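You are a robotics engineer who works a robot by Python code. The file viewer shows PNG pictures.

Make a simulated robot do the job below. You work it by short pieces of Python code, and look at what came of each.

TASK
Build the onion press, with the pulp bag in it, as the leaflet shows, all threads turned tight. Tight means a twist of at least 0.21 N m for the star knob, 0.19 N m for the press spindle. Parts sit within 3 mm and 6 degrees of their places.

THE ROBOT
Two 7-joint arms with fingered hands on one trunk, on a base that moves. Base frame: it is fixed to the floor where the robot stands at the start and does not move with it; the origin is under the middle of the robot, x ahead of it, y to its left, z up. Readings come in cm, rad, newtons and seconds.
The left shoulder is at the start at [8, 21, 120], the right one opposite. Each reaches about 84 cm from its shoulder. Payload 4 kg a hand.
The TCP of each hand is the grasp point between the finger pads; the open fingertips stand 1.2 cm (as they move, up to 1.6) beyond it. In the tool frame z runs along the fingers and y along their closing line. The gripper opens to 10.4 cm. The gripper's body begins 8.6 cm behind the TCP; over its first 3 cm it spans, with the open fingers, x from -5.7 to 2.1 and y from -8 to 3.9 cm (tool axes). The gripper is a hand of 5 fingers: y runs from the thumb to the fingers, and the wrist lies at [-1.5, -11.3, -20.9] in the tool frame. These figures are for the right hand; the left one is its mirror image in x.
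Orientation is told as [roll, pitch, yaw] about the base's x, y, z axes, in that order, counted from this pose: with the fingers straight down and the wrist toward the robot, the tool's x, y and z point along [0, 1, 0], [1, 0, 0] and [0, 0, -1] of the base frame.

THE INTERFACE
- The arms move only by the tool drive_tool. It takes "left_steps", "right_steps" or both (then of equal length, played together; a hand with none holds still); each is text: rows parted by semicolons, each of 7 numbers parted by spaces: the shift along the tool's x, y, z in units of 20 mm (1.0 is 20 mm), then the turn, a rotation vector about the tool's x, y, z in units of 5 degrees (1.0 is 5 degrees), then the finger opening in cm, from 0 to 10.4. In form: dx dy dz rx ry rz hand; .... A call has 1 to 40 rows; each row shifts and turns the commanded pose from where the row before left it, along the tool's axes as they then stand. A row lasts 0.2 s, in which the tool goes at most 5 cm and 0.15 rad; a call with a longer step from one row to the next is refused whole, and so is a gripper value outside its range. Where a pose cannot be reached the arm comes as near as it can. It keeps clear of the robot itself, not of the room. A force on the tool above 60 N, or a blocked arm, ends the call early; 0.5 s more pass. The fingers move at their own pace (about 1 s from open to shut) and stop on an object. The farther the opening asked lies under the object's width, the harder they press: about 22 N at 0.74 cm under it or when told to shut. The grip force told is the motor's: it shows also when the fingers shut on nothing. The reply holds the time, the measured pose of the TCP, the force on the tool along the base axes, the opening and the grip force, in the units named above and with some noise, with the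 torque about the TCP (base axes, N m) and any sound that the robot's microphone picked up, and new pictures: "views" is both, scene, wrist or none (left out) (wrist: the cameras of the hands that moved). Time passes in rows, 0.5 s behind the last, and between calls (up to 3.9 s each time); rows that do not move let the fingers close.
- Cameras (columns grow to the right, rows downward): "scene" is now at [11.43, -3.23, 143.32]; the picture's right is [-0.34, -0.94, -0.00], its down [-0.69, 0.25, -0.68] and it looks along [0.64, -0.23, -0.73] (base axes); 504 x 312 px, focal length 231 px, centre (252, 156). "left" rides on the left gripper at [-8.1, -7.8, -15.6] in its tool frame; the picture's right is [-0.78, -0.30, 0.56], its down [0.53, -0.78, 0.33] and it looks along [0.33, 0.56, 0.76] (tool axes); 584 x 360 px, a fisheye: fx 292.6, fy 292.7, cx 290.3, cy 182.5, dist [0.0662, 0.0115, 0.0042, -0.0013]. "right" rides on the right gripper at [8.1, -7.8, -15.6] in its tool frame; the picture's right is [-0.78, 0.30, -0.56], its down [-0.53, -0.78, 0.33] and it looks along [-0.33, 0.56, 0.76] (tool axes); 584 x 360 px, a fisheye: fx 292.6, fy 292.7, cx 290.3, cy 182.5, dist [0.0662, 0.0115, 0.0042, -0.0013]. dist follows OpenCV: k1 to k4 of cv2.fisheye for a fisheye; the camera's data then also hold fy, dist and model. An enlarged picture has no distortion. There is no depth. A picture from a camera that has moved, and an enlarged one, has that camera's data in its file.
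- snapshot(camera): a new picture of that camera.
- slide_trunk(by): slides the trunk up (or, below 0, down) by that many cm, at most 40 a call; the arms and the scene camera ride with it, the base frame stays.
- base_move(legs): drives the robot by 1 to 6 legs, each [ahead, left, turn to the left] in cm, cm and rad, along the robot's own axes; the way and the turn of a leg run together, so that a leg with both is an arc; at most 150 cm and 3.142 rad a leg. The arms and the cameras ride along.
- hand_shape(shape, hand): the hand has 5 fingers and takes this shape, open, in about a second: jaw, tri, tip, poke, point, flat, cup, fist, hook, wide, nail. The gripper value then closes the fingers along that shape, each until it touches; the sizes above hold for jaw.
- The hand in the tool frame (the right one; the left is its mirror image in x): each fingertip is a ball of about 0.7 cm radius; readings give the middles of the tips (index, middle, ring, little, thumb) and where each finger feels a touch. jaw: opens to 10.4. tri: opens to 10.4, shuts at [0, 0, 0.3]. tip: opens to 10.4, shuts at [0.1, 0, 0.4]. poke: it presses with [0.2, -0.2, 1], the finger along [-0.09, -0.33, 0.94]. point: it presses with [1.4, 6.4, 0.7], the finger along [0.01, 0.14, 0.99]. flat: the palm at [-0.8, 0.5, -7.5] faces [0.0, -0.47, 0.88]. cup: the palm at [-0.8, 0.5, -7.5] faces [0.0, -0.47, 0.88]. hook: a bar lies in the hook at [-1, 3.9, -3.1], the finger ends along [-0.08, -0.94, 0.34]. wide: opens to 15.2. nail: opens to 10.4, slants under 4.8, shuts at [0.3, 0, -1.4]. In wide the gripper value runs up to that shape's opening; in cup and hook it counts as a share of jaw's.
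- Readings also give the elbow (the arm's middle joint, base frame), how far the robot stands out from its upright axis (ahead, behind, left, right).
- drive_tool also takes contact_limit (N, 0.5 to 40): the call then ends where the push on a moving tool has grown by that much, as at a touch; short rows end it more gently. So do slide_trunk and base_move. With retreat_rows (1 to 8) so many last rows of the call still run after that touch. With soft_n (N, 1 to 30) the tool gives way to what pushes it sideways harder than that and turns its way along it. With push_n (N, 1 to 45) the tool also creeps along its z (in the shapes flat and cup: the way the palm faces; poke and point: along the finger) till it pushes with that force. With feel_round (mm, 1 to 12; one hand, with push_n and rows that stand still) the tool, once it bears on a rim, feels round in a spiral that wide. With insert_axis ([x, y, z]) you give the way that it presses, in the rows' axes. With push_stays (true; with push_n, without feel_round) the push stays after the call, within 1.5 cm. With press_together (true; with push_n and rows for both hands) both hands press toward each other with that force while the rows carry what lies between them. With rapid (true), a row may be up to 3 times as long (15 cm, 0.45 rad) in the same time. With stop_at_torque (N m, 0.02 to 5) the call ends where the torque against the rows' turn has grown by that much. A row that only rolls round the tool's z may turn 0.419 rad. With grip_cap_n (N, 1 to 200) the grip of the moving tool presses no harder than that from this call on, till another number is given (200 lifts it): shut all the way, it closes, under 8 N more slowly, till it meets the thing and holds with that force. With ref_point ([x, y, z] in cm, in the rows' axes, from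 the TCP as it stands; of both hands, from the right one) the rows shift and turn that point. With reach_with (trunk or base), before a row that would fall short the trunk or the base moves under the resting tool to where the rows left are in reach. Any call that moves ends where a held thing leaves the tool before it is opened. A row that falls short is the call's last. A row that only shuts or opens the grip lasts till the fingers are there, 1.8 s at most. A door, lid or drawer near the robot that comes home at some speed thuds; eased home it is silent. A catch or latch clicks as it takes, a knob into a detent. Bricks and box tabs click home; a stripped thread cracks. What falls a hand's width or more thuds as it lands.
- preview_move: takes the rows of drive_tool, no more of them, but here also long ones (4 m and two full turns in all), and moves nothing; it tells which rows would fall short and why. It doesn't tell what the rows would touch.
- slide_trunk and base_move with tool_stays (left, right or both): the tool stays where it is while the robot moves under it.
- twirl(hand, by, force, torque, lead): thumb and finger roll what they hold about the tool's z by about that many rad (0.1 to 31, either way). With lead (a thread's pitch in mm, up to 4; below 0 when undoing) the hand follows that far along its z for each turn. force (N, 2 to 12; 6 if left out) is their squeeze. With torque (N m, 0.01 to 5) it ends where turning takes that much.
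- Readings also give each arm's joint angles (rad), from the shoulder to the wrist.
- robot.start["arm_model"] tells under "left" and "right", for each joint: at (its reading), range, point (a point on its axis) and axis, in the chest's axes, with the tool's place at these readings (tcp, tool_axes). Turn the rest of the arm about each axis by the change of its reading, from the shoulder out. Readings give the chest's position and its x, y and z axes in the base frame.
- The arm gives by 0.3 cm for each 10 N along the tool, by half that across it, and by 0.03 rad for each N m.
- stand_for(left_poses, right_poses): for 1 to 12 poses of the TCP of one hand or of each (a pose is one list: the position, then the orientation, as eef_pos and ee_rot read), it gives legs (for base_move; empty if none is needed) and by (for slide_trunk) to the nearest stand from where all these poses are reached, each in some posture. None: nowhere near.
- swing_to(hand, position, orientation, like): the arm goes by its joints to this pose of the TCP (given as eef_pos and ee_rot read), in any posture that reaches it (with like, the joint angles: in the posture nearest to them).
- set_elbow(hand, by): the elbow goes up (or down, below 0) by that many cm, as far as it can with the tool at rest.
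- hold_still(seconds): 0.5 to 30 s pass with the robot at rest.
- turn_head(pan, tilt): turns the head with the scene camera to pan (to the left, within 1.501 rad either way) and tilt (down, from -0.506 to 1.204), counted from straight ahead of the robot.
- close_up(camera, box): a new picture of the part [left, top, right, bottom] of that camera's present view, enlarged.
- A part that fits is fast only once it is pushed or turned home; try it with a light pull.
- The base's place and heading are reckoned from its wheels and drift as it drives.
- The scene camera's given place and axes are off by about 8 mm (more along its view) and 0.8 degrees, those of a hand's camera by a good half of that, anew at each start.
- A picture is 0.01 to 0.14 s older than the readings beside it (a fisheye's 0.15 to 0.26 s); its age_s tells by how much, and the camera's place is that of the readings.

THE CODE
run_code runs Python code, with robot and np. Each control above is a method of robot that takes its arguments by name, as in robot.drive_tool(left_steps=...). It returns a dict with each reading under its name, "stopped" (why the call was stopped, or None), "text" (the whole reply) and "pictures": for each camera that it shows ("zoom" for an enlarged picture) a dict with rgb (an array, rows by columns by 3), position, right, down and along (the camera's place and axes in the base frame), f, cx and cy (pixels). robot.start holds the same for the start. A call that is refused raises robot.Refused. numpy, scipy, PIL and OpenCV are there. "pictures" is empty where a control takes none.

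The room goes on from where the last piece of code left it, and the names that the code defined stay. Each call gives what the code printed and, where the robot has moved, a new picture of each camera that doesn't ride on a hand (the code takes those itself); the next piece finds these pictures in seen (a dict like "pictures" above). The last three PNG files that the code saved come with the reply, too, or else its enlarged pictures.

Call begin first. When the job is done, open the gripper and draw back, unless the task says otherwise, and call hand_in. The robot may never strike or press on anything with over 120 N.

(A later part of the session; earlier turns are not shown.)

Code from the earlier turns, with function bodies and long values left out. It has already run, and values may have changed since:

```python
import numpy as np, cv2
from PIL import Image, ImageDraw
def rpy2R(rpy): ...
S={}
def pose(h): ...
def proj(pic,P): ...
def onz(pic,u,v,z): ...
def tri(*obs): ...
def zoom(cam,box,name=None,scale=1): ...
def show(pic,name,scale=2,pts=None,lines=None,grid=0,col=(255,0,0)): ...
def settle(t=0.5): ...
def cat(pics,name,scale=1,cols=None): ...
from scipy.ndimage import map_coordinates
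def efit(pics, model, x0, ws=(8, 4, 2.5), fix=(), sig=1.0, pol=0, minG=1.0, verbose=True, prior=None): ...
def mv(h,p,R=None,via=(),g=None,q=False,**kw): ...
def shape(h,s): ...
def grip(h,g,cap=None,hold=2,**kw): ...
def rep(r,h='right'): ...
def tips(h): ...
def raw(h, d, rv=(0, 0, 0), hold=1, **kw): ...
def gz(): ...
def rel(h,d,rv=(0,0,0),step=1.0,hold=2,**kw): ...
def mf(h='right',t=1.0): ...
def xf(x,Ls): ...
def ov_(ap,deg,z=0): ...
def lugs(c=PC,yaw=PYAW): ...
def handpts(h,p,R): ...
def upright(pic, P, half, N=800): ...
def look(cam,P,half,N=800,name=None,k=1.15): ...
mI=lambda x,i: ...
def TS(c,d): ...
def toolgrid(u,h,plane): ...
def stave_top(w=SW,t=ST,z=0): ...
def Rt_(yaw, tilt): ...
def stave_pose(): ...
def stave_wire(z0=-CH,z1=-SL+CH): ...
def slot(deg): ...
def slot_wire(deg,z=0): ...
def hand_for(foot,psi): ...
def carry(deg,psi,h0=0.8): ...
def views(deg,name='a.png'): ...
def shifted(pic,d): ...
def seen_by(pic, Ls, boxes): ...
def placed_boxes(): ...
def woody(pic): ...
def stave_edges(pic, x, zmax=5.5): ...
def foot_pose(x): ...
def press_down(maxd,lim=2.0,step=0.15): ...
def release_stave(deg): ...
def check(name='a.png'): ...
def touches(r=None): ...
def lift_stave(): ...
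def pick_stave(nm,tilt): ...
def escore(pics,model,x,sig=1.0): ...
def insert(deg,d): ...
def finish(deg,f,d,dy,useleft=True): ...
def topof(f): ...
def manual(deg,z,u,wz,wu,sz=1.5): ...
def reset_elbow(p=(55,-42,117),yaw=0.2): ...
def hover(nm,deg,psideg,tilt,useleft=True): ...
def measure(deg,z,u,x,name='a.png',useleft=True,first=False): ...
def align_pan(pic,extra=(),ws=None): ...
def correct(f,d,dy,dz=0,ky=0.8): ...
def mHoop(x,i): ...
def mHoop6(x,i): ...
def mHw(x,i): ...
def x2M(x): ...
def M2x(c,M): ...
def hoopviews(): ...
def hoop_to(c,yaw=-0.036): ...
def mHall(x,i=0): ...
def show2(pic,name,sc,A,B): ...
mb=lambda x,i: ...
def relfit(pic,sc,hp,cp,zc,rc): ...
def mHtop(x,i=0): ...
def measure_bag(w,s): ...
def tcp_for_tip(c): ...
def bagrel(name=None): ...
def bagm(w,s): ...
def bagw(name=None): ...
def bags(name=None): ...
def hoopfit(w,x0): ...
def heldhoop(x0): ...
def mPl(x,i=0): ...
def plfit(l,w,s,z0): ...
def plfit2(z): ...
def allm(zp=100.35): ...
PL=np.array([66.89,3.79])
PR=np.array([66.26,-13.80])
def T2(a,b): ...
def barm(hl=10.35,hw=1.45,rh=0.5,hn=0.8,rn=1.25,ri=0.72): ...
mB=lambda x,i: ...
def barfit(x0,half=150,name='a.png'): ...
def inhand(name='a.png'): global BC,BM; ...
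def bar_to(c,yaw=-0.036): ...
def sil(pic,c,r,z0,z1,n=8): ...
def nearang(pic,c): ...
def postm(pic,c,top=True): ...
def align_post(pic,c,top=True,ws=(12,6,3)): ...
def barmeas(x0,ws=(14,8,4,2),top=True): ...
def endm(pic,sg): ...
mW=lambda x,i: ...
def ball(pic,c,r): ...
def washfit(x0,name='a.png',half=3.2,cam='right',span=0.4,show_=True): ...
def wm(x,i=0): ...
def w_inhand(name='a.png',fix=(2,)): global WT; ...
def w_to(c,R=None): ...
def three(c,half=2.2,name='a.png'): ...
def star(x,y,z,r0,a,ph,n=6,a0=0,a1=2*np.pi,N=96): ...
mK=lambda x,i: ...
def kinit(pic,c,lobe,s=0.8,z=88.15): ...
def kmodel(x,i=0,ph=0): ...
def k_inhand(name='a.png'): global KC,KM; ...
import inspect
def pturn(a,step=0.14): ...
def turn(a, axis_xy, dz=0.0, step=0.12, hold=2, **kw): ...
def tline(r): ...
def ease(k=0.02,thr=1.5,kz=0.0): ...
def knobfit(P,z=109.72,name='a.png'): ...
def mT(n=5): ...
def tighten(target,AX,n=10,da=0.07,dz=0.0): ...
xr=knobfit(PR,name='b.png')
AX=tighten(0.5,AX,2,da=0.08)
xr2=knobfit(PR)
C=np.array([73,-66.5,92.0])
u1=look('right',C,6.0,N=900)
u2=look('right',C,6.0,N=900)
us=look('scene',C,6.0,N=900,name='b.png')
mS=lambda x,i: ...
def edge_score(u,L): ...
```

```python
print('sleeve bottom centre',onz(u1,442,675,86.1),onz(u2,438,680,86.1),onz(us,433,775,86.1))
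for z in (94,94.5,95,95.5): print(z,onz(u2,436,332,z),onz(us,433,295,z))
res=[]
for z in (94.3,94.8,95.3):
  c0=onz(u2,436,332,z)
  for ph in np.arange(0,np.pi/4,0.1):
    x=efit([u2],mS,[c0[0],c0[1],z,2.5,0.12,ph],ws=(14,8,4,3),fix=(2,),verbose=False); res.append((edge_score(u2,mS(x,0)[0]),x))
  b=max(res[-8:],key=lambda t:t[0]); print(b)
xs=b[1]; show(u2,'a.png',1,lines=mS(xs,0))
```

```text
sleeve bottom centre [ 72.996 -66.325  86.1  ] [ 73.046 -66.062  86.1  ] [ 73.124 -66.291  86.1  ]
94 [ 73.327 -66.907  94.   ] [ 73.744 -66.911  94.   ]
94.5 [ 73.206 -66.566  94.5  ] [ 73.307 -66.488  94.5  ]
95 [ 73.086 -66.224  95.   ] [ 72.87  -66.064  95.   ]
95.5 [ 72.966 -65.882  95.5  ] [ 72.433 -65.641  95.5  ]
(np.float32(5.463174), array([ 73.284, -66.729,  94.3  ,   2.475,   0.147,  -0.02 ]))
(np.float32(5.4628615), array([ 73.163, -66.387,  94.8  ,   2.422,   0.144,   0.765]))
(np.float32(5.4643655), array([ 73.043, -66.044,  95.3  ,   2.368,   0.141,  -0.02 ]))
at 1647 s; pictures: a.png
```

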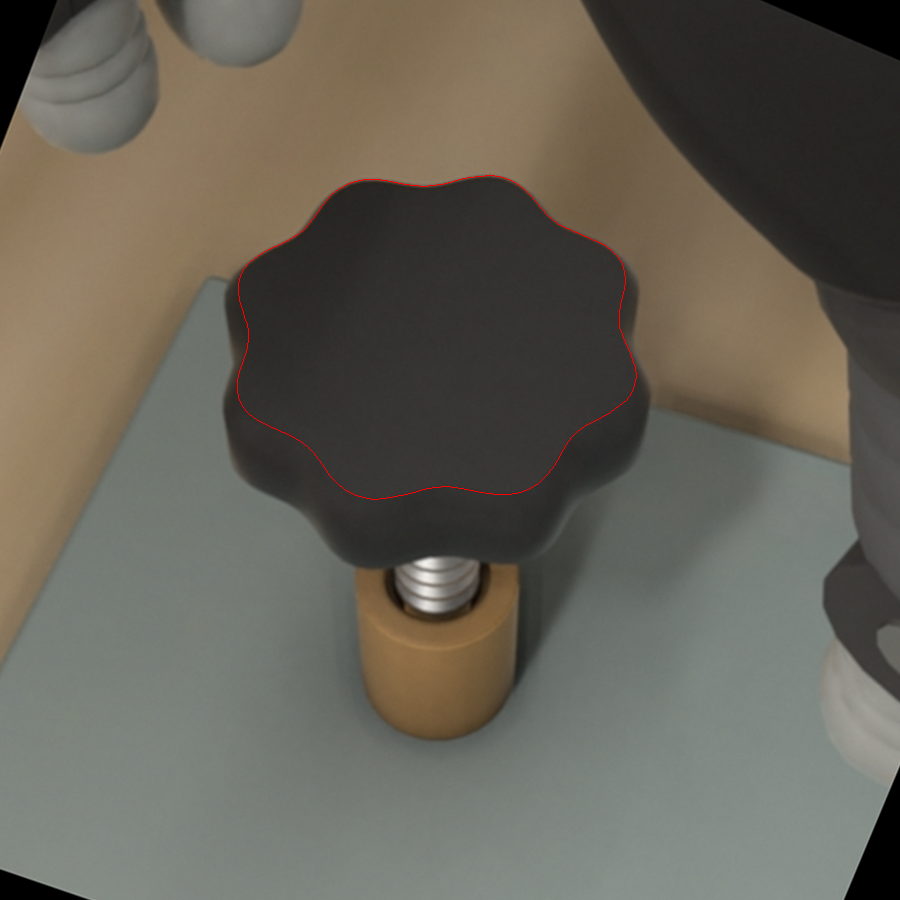

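```python
yw=-0.41; R=rpy2R([0,0,yw]); CS=np.array([73.13,-66.3,94.9])
mv('right',[CS[0],CS[1],98.0],yw,step=1.5); settle()
u3=look('right',CS,4.2,N=900)
xs=efit([u2,u3],mS,[CS[0],CS[1],94.9,2.41,0.143,-0.02],ws=(14,8,4,3))
xs3=efit([u3],mS,xs,ws=(6,3),fix=(2,))
show(u3,'a.png',1,lines=mS(xs3,0)); print(S['right_elbow'],S['right_joint angles'])
```

```text
right at [73.34, -66.28, 98.03] [-0.001, 0.002, -0.41] err [0.21 0.02 0.03] elbow [32.93, -62.56, 126.09] q [1.054, 1.438, -1.766, 0.965, 1.274, -0.74, 0.492] w 7.96 gf 0.2
fit [ 73.539 -67.448  93.252   2.59    0.153  -0.022] n 155 med px 0.45 inl 0.76
fit [ 73.617 -67.47   93.252   2.636   0.157  -0.021] n 120 med px 0.25 inl 0.93
[32.93, -62.56, 126.09] [1.054, 1.438, -1.766, 0.965, 1.272, -0.74, 0.492]
at 1650 s; pictures: scene, a.png
```

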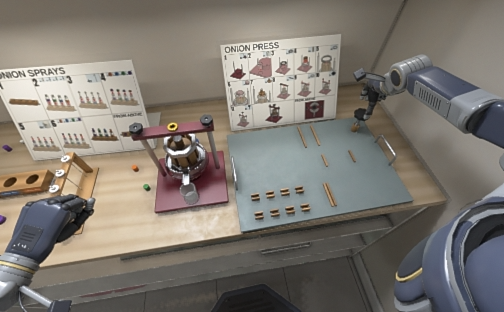

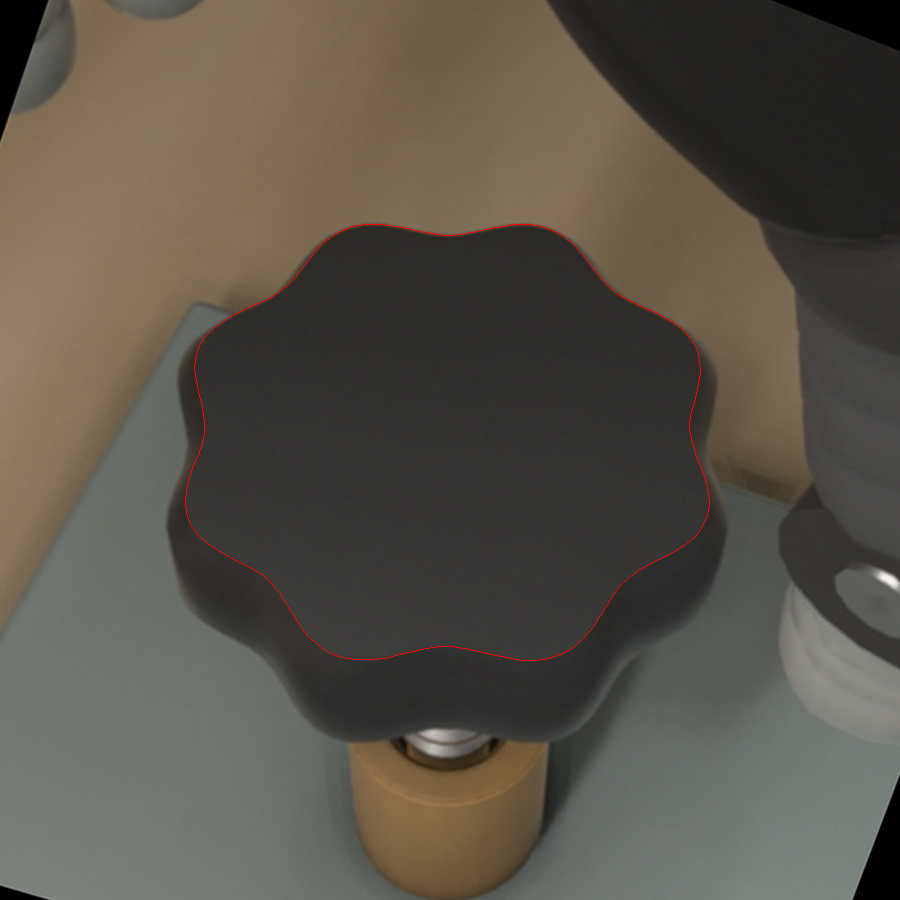

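```python
xs3=efit([u3],mS,[CS[0],CS[1],94.9,2.41,0.143,-0.02],ws=(14,8,4,3),fix=(2,))
pk=np.array([xs3[0],xs3[1],94.65])-0.08*R[:,1]
grip('right',7.0)
mv('right',[pk[0],pk[1],96.5],yw,step=0.8,contact_limit=4)
mv('right',pk,yw,step=0.5,contact_limit=3); settle()
u=look('right',CS,4.6); s=look('scene',CS-[0,0,1],4.6); cat([u,s],'a.png'); print(pose('right')[0],tips('right'))
```

```text
fit [ 73.162 -66.466  94.9     2.462   0.172  -0.023] n 60 med px 1.09 inl 0.52
right_eef_pos: [73.33, -66.28, 98.03] | right_ee_rot: [-0.001, 0.004, -0.41] | right_contact_force: [-0.9, 0.5, 0.0] | right_mean force: [0.03, 0.15, -0.15] | right_torque: [0.0, 0.02, 0.01] | right_width: 6.89 | right_grip_force: 0.1 | right_fingertips: [[0.71, 4.16, 0.33], [-0.84, 4.19, 0.49], [-2.56, -0.7, -5.47], [-3.57, -0.78, -6.22], [-0.04, -4.31, 0.26]]
right at [73.01, -66.43, 96.5] [-0.002, -0.003, -0.41] err [-0.078  0.004  0.   ] elbow [32.73, -62.49, 125.63] q [1.051, 1.401, -1.784, 0.941, 1.255, -0.696, 0.492] w 6.89 gf 0.0
right at [73.11, -66.53, 94.72] [0.003, -0.001, -0.41] err [ 0.022 -0.096  0.07 ] elbow [32.97, -62.08, 124.39] q [1.038, 1.363, -1.784, 0.904, 1.243, -0.672, 0.478] w 6.89 gf 0.1
[ 73.11 -66.52  94.71] [[ 77.209 -67.526  94.386]
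 [ 76.619 -68.959  94.222]
 [ 71.436 -68.602 100.172]
 [ 70.958 -69.498 100.918]
 [ 69.142 -64.838  94.446]]
at 1656 s; pictures: scene, a.png
```

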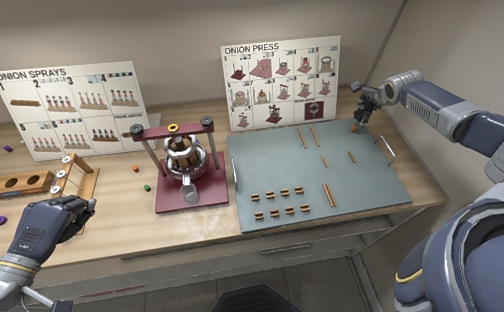

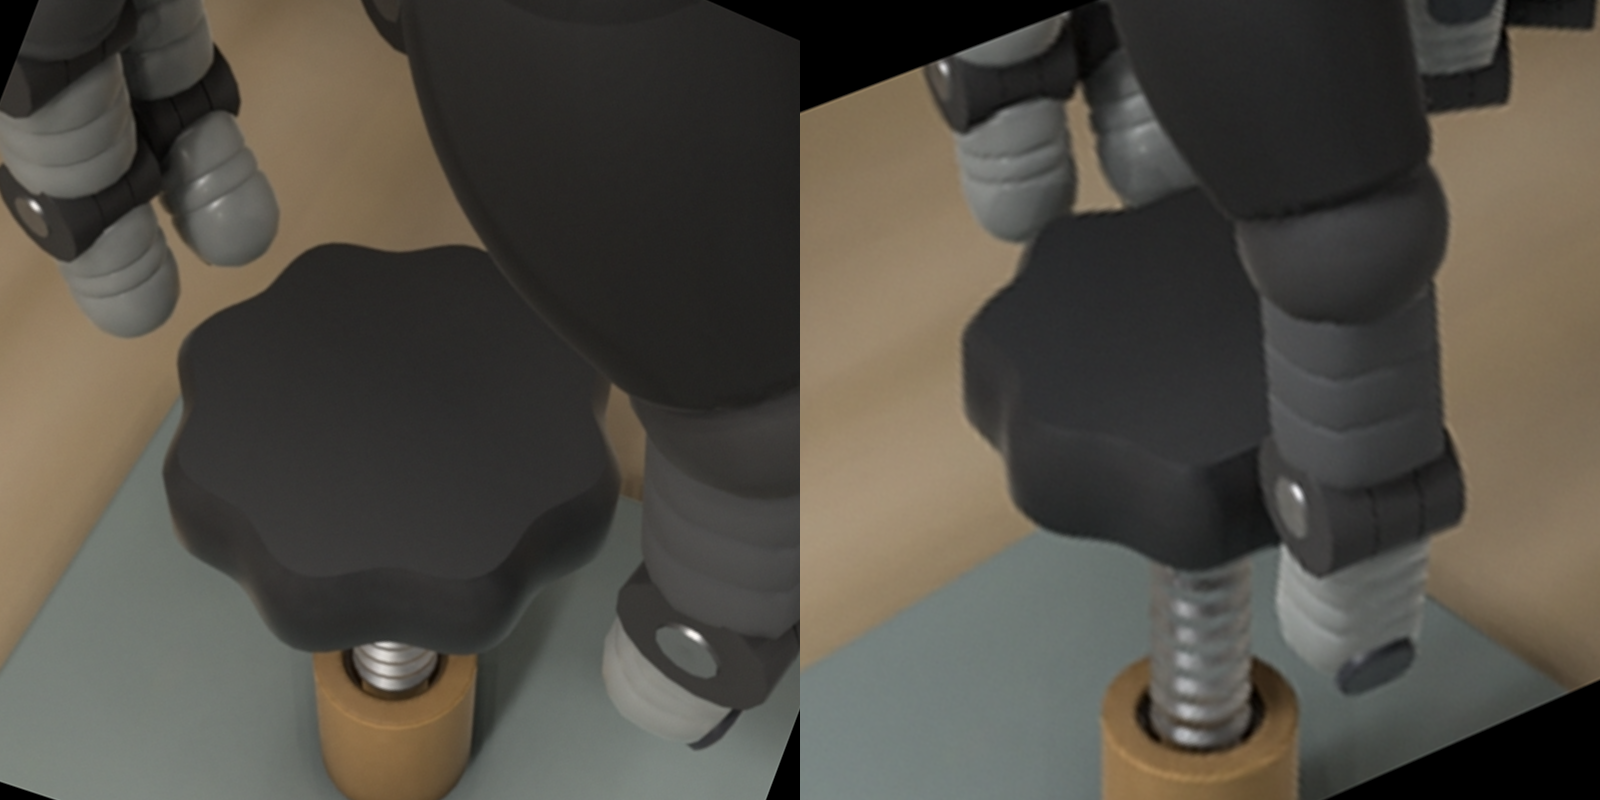

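```python
c0=onz(u,393,402,94.9); print(c0)
xs4=efit([u],mS,[c0[0],c0[1],94.9,2.41,0.143,-0.02],ws=(8,4,3),fix=(2,))
im=show(u,None,1,lines=mS(xs4,0),pts=tips('right')); im2=show(s,None,1,lines=mS(xs4,0),pts=tips('right'))
Image.fromarray(np.hstack([np.array(im),np.array(im2)])).save('a.png')
p,R=pose('right'); print(R.T@(xs4[:3]-p))
```

```text
[ 73.193 -66.243  94.9  ]
fit [ 73.211 -66.294  94.9     2.415   0.144  -0.02 ] n 109 med px 0.26 inl 0.87
[ 0.248  0.003 -0.189]
at 1656 s; pictures: a.png
```

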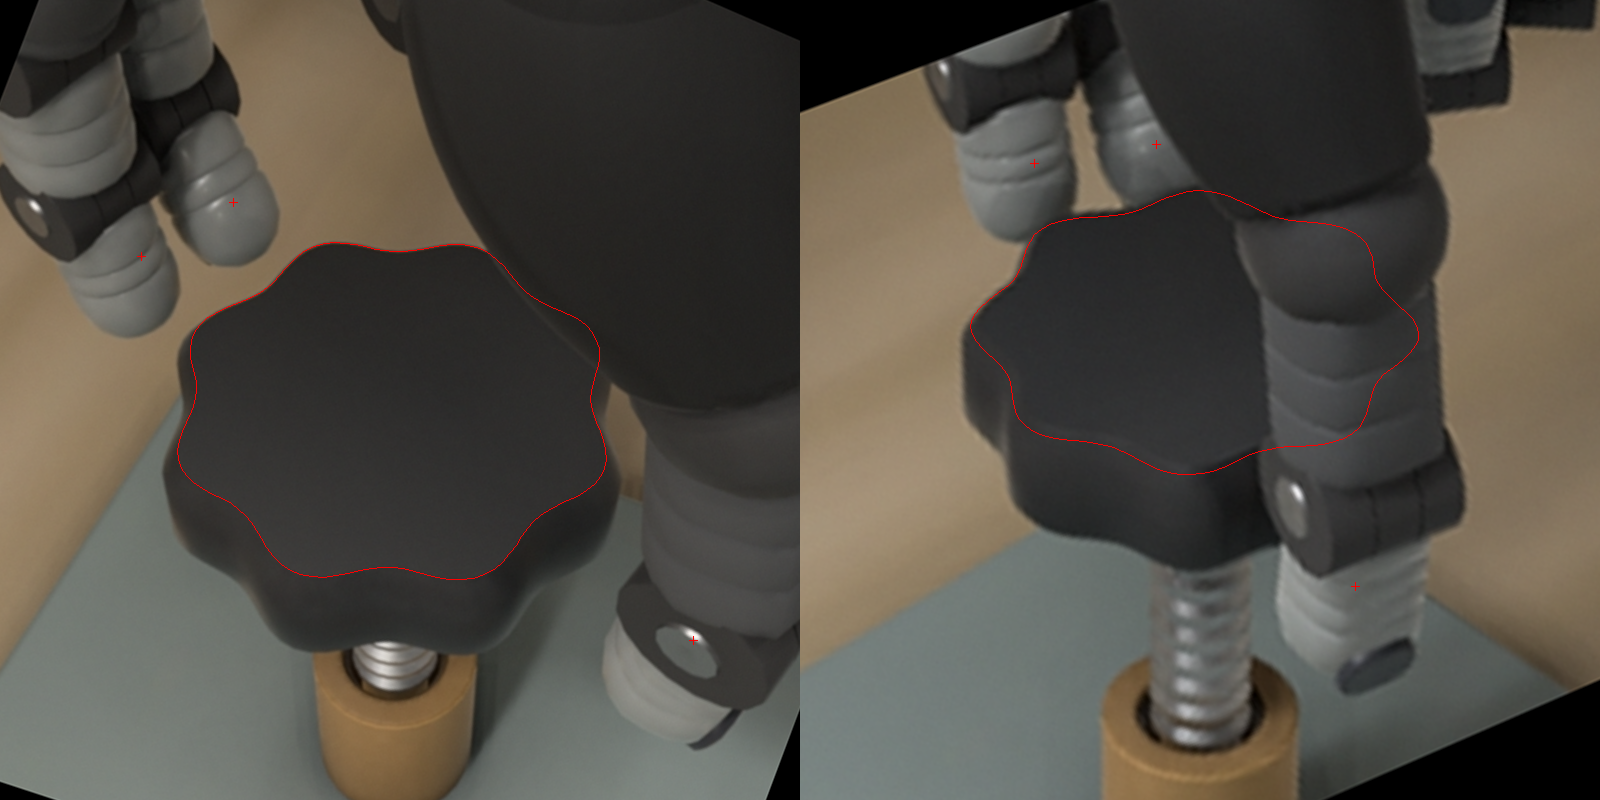

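```python
pk=np.array([xs4[0],xs4[1],94.6])-0.02*R[:,1]
mv('right',pk,yw,step=0.3,contact_limit=3); settle(); print(pose('right')[0])
grip('right',5.7); grip('right',4.7,cap=3); grip('right',3.8,cap=7); grip('right',2.5,cap=14)
print(mT(2))
u=look('right',CS,4.6); s=look('scene',CS-[0,0,3],6); cat([u,s],'a.png')
```

```text
right at [73.27, -66.21, 94.6] [0.004, -0.001, -0.41] err [0.077 0.076 0.   ] elbow [33.11, -62.0, 124.0] q [1.033, 1.361, -1.784, 0.906, 1.236, -0.672, 0.487] w 6.89 gf 0.0
[ 73.26 -66.25  94.62]
right_eef_pos: [73.26, -66.25, 94.62] | right_ee_rot: [0.003, -0.001, -0.41] | right_contact_force: [-0.3, 0.0, -0.3] | right_mean force: [0.16, 0.15, 0.03] | right_torque: [0.04, 0.02, 0.02] | right_width: 5.59 | right_grip_force: 0.2 | right_fingertips: [[0.76, 3.46, 0.42], [-0.92, 3.57, 0.38], [-2.56, -0.7, -5.47], [-3.57, -0.78, -6.22], [-0.03, -3.59, 0.32]]
right_eef_pos: [73.26, -66.24, 94.64] | right_ee_rot: [0.003, -0.001, -0.41] | right_contact_force: [-0.3, 0.7, -0.1] | right_mean force: [-0.17, -0.09, -0.02] | right_torque: [0.0, 0.03, -0.02] | right_width: 4.73 | right_grip_force: 1.1 | right_fingertips: [[0.87, 3.06, 0.36], [-0.92, 3.1, 0.33], [-2.41, -0.64, -6.02], [-3.56, -0.75, -6.56], [0.06, -3.13, 0.27]] | right_touch: [[0.92, 2.48, 0.41], [-0.86, 2.48, 0.39], -, -, [-0.05, -2.49, 0.32]]
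right_eef_pos: [73.28, -66.25, 94.62] | right_ee_rot: [0.003, -0.002, -0.41] | right_contact_force: [-0.8, 0.0, -0.2] | right_mean force: [0.06, 0.01, 0.46] | right_torque: [0.03, -0.02, -0.02] | right_width: 4.61 | right_grip_force: 6.9 | right_fingertips: [[0.78, 3.03, 0.42], [-0.92, 3.1, 0.33], [-2.51, -0.54, -6.44], [-3.6, -0.61, -6.99], [-0.05, -3.04, 0.28]] | right_touch: [[0.85, 2.49, 0.42], [-0.84, 2.52, 0.36], -, -, [0.0, -2.39, 0.22]]
right_eef_pos: [73.27, -66.24, 94.64] | right_ee_rot: [0.003, -0.002, -0.41] | right_contact_force: [0.1, 0.3, 0.8] | right_mean force: [0.15, -0.18, 0.21] | right_torque: [0.05, -0.03, -0.02] | right_width: 4.38 | right_grip_force: 14.3 | right_fingertips: [[0.91, 2.98, 0.42], [-0.78, 3.02, 0.39], [-2.45, -0.48, -6.55], [-3.76, -0.46, -7.01], [-0.05, -3.04, 0.28]] | right_touch: [[0.86, 2.47, 0.36], [-0.82, 2.65, 0.38], -, -, [0.0, -2.46, 0.23]]
(array([-0.005, -0.01 ,  0.   ]), array([0.245, 0.025, 0.195]))
at 1663 s; pictures: scene, a.png
```

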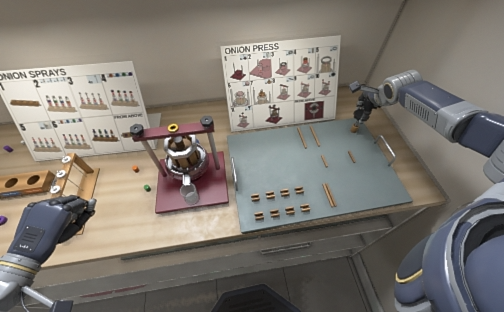

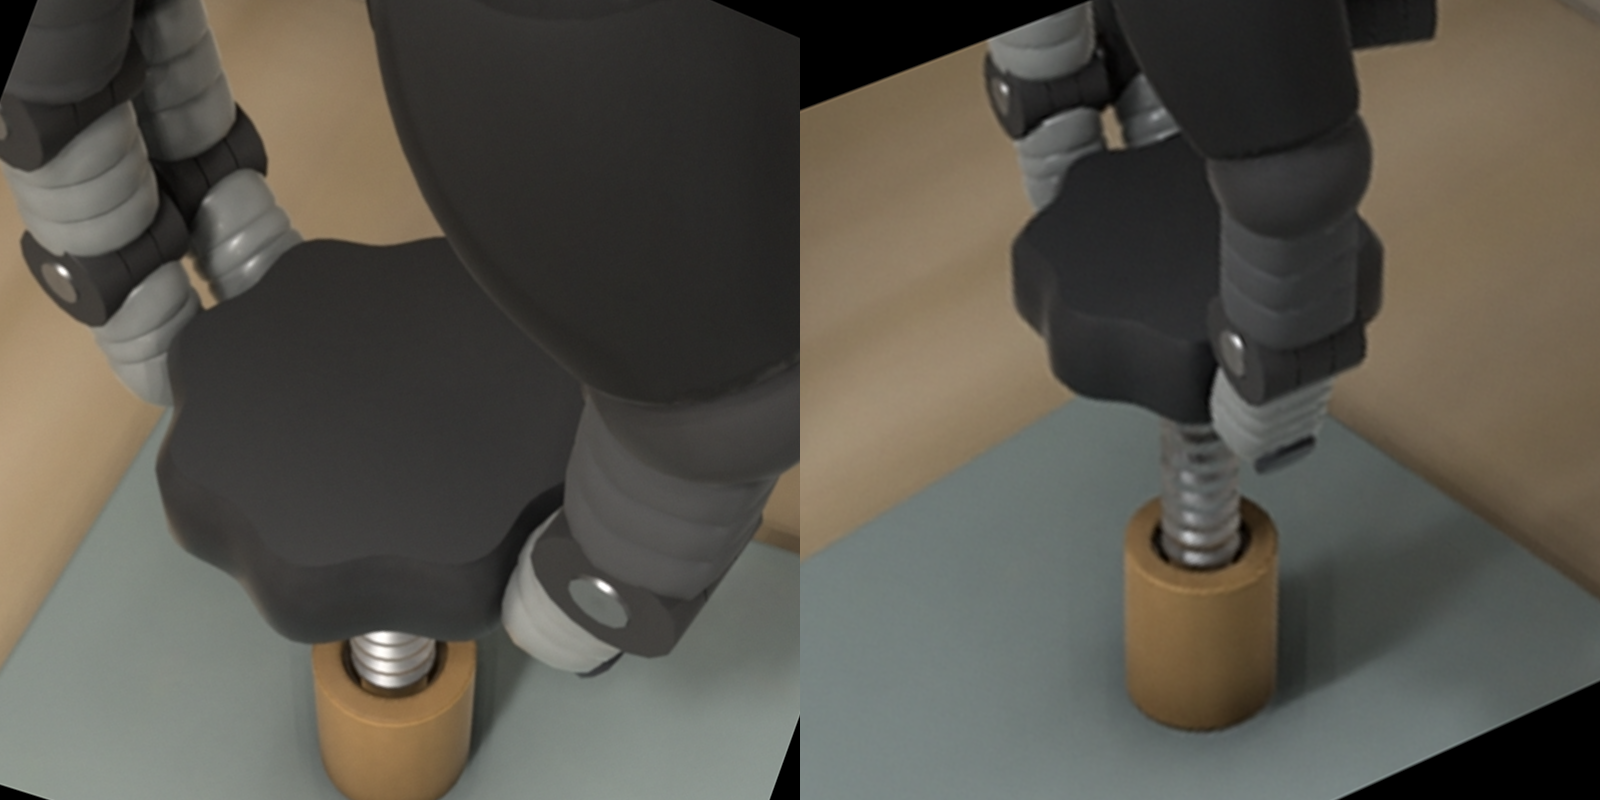

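```python
r=rel('right',[0,0,1.2],step=0.3,contact_limit=5); print(r['stopped'],mf(t=0.5))
if not r['stopped']:
    r=rel('right',[0,0,4.5],step=0.5,contact_limit=5); print(r['stopped'],mf(t=1.0)); rep(S)
s=look('scene',[73.2,-66.3,93.5],8.0,N=900); u=look('right',pose('right')[0]+[0,0,-3],6,N=900); cat([u,s],'a.png')
```

```text
None [-0.01 -0.09 -0.91]
None [ 0.02  0.06 -1.04]
right_eef_pos: [73.27, -66.22, 100.13] | right_ee_rot: [0.003, -0.001, -0.41] | right_contact_force: [0.0, 0.9, -1.1] | right_mean force: [0.02, 0.06, -1.04] | right_torque: [-0.03, -0.01, 0.0] | right_width: 4.36 | right_grip_force: 13.9 | right_fingertips: [[0.78, 3.02, 0.38], [-0.85, 2.99, 0.34], [-2.45, -0.48, -6.55], [-3.76, -0.46, -7.01], [-0.05, -3.02, 0.23]] | right_touch: [[0.8, 2.57, 0.4], [-0.93, 2.52, 0.33], -, -, [-0.03, -2.49, 0.3]]
at 1669 s; pictures: scene, a.png
```

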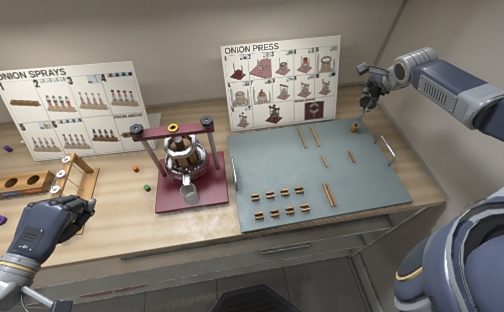

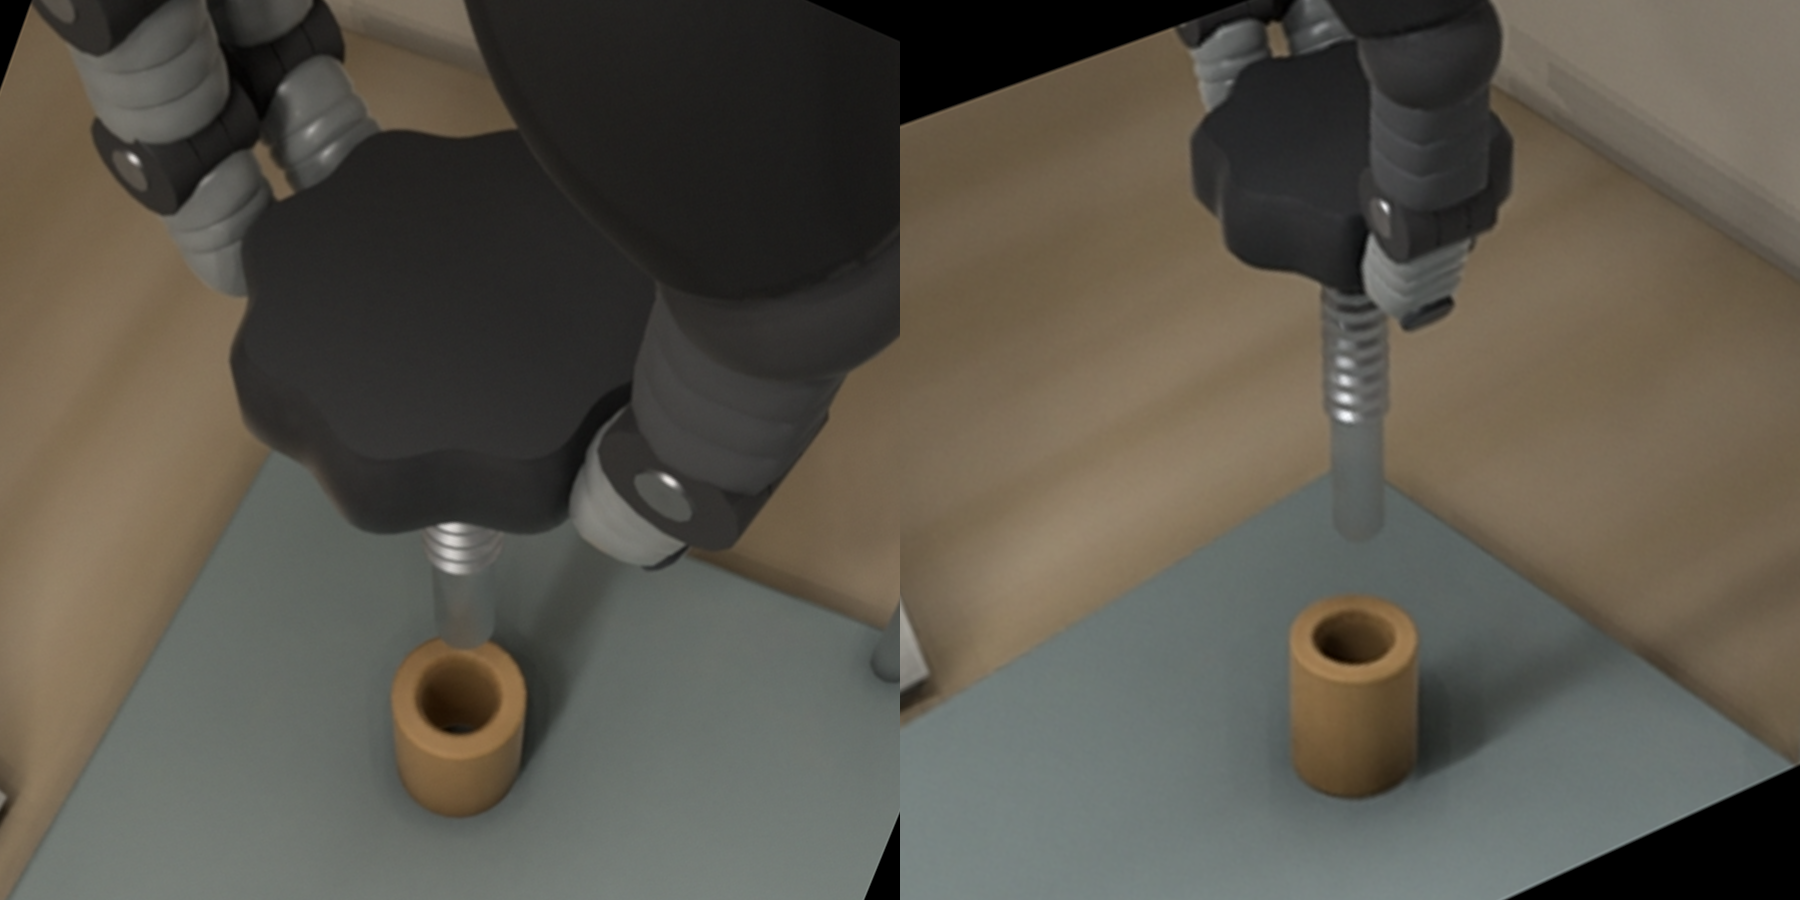

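```python
CN=(np.array(PL)+np.array(PR))[:2]/2; print(CN)
mv('right',[64,-45,112],-0.1,via=[([70,-61,105],-0.41)],step=2.5)
mv('right',[60,-18,119.5],0.6,step=2.5)
mv('right',[CN[0],CN[1],119.0],0.9,via=[([62,-7,119.5],0.9)],step=2.0)
mv('right',[CN[0],CN[1],117.9],0.9,step=0.5); settle()
c=np.array([CN[0],CN[1],109.3]); l,w,s=three(c,2.6,'a.png')
lb=look('left',[CN[0],CN[1],112],8,N=900,name='b.png')
```

```text
[66.575 -5.005]
right at [64.14, -44.86, 111.85] [-0.002, 0.003, -0.098] err [ 0.14  0.14 -0.15] elbow [29.08, -63.74, 135.48] q [1.187, 1.754, -1.599, 1.805, 1.267, -1.035, 0.853] w 4.3 gf 13.9
right at [60.05, -18.11, 119.38] [0.0, 0.003, 0.598] err [ 0.05 -0.11 -0.12] elbow [42.93, -53.92, 135.67] q [0.607, 1.789, -1.337, 1.775, 1.456, -1.225, 0.653] w 4.3 gf 14.0
right at [66.52, -5.1, 119.02] [-0.01, 0.006, 0.901] err [-0.055 -0.095  0.02 ] elbow [48.79, -41.71, 133.95] q [0.14, 1.723, -1.396, 1.223, 1.515, -1.157, 0.216] w 4.3 gf 14.2
right at [66.63, -4.98, 117.99] [0.004, 0.001, 0.902] err [0.055 0.025 0.09 ] elbow [49.1, -41.79, 133.0] q [0.143, 1.695, -1.401, 1.227, 1.503, -1.138, 0.215] w 4.3 gf 14.1
at 1684 s; pictures: scene, a.png, b.png
```

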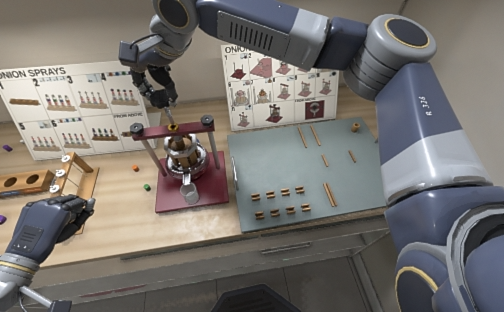

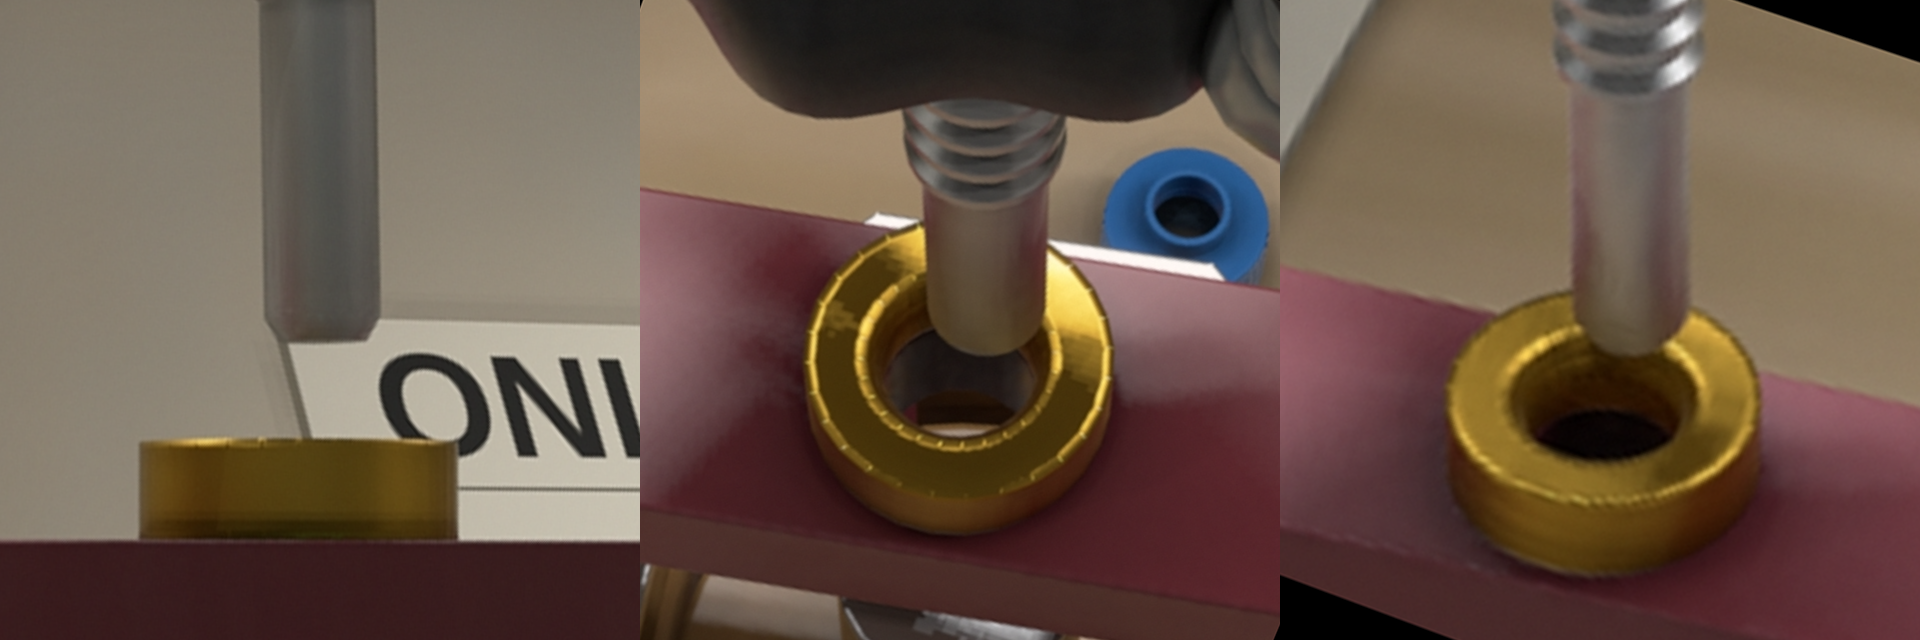

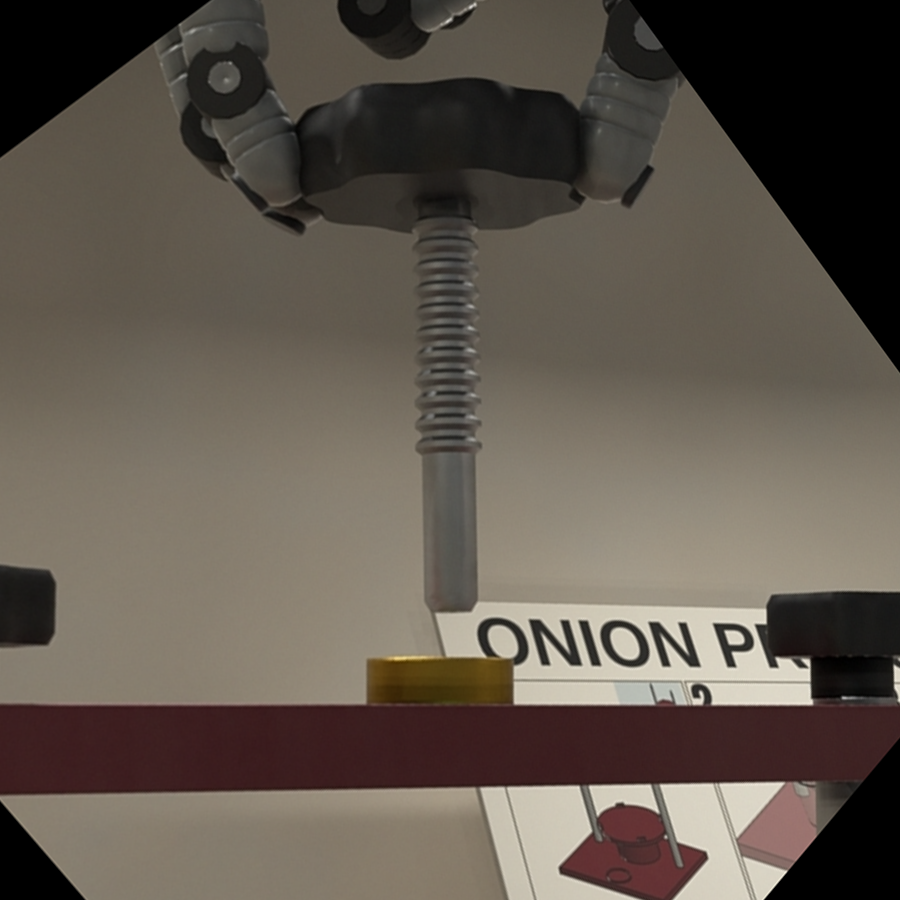

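```python
raw('right',[0.0,0.10,-0.5],[0.013,0,0]); settle(); print(pose('right')[0],S['right_ee_rot'])
l,w,s=three(c,2.6,'a.png')
```

```text
[ 66.55  -4.92 117.41] [0.012, -0.016, 0.894]
at 1685 s; pictures: scene, a.png
```

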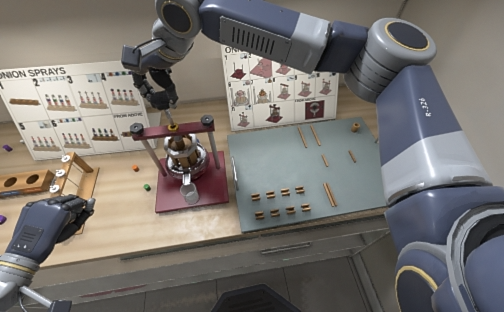

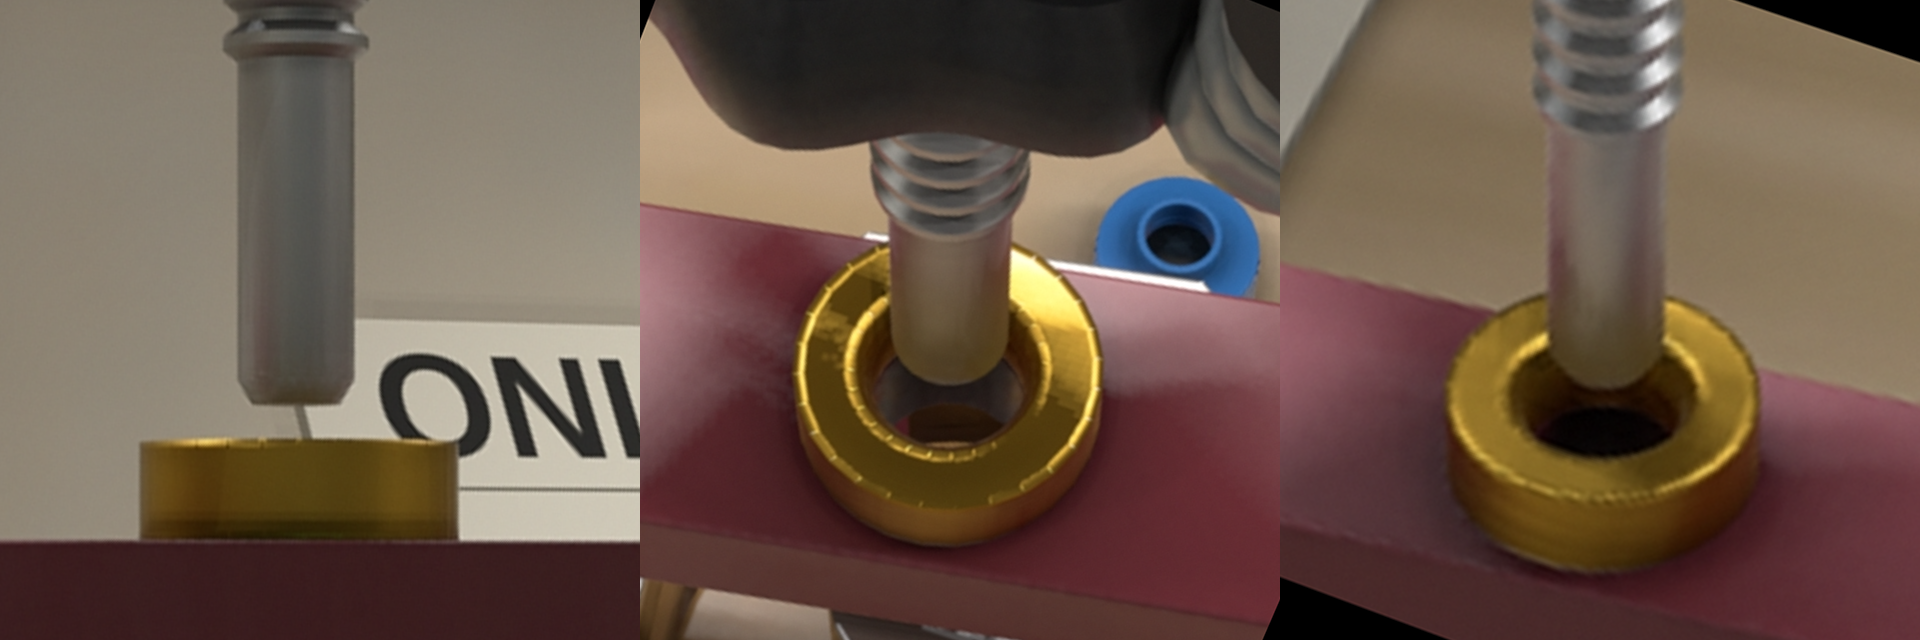

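```python
r,d,F=press_down(2.4,3.0,0.3); print(pose('right')[0])
l,w,s=three(c,2.6,'a.png')
if not r['stopped']:
    r,d,F=press_down(1.3,3.0,0.1); print(pose('right')[0]); rep(r)
l,w,s=three(np.array([CN[0],CN[1],107.0]),4.0,'b.png')
```

```text
went 2.54 free F [-0.16  0.15 -0.66]
[ 66.68  -4.76 114.87]
went 0.56 stopped F [-0.6   0.4   0.01]
[ 66.54  -4.77 114.31]
right_eef_pos: [66.54, -4.77, 114.31] | right_ee_rot: [0.012, -0.012, 0.895] | right_contact_force: [-0.7, 0.0, -0.6] | right_torque: [0.01, 0.0, 0.04] | right_width: 4.3 | right_grip_force: 13.9 | right_fingertips: [[0.85, 2.89, 0.4], [-0.85, 2.99, 0.34], [-2.45, -0.48, -6.55], [-3.76, -0.46, -7.01], [0.12, -3.0, 0.26]] | right_touch: [[0.92, 2.5, 0.44], [-0.89, 2.46, 0.38], -, -, [0.09, -2.5, 0.34]] | stopped in row 11 (right hand): the force on the tool changed by as much as was asked; the commanded pose now lies on the row's line, as far along as the tool got
at 1691 s; pictures: scene, a.png, b.png
```

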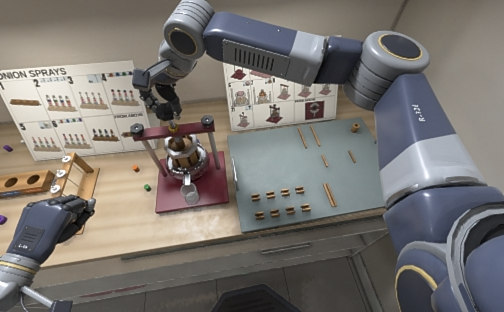

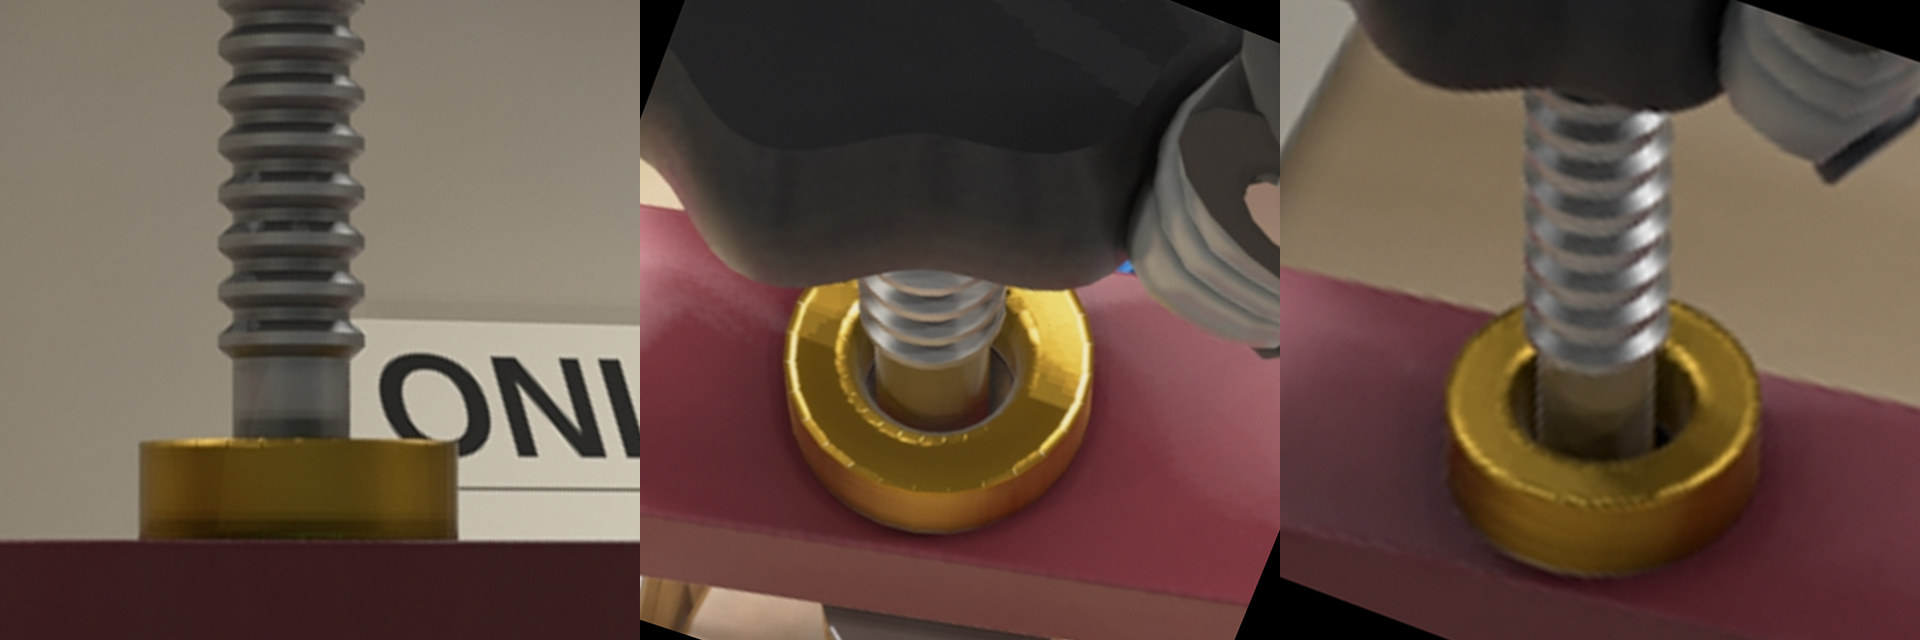

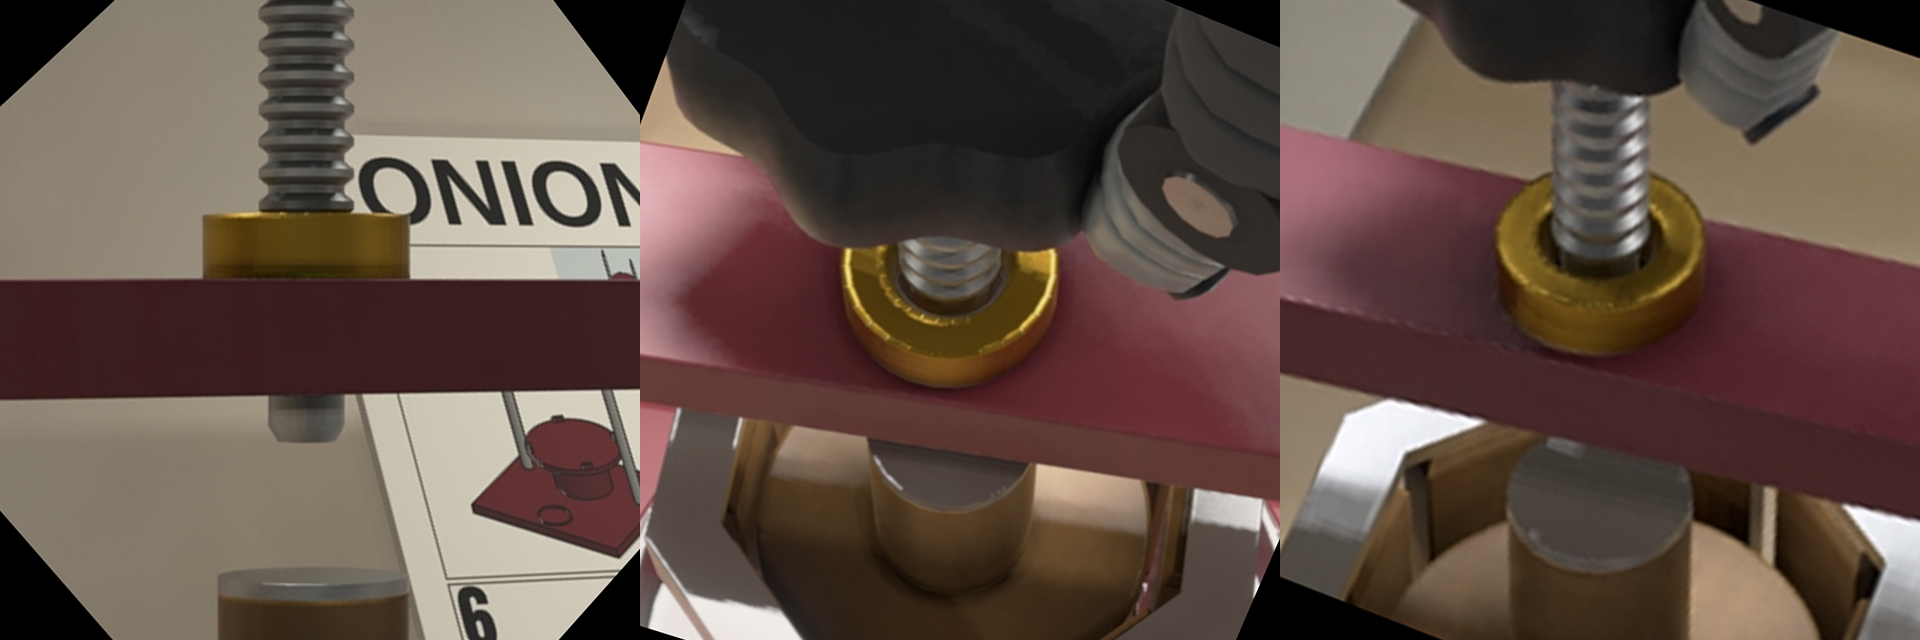

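```python
def gap(name='b.png'):
    l=look('left',[CN[0],CN[1],106.2],3.2,N=640); w=look('right',[CN[0],CN[1],112.5],4.5,N=640); s=look('scene',[CN[0],CN[1],106],7,N=640); cat([l,w,s],name)
p,R=pose('right'); AX=p[:2].copy()
raw('right',[0,0,-0.05]); print(mf(t=0.5))
for k in range(4):
    r=turn(0.35,AX,dz=-0.35*0.0637,stop_at_torque=0.12); tline(r)
    if r['stopped']: break
    F=mf(t=0.5); d=np.array([F[0]*0.02,F[1]*0.02,(F[2]-0.5)*0.03])
    if np.linalg.norm(F[:2])>1.5 or abs(F[2]-0.5)>1.5: raw('right',d,hold=0); AX=AX+d[:2]
gap()
```

```text
[-0.97 -0.97  1.11]
pos [66.59, -4.74, 114.17] rot [0.011, -0.012, 0.547] F [-1.06, -0.7, 1.81] T [-0.04, 0.01, 0.06] w 4.3 gf 13.8 | None []
pos [66.62, -4.76, 114.18] rot [0.01, -0.012, 0.197] F [-1.31, 0.2, -0.75] T [0.01, -0.03, 0.03] w 4.3 gf 13.7 | None []
pos [66.62, -4.78, 114.13] rot [0.012, -0.013, -0.156] F [-0.29, -0.28, 0.96] T [-0.01, -0.01, 0.03] w 4.37 gf 13.8 | None []
pos [66.68, -4.75, 114.02] rot [0.013, -0.013, -0.499] F [0.59, 1.14, 1.2] T [-0.03, -0.02, 0.05] w 4.37 gf 14.3 | None []
at 1699 s; pictures: scene, b.png
```

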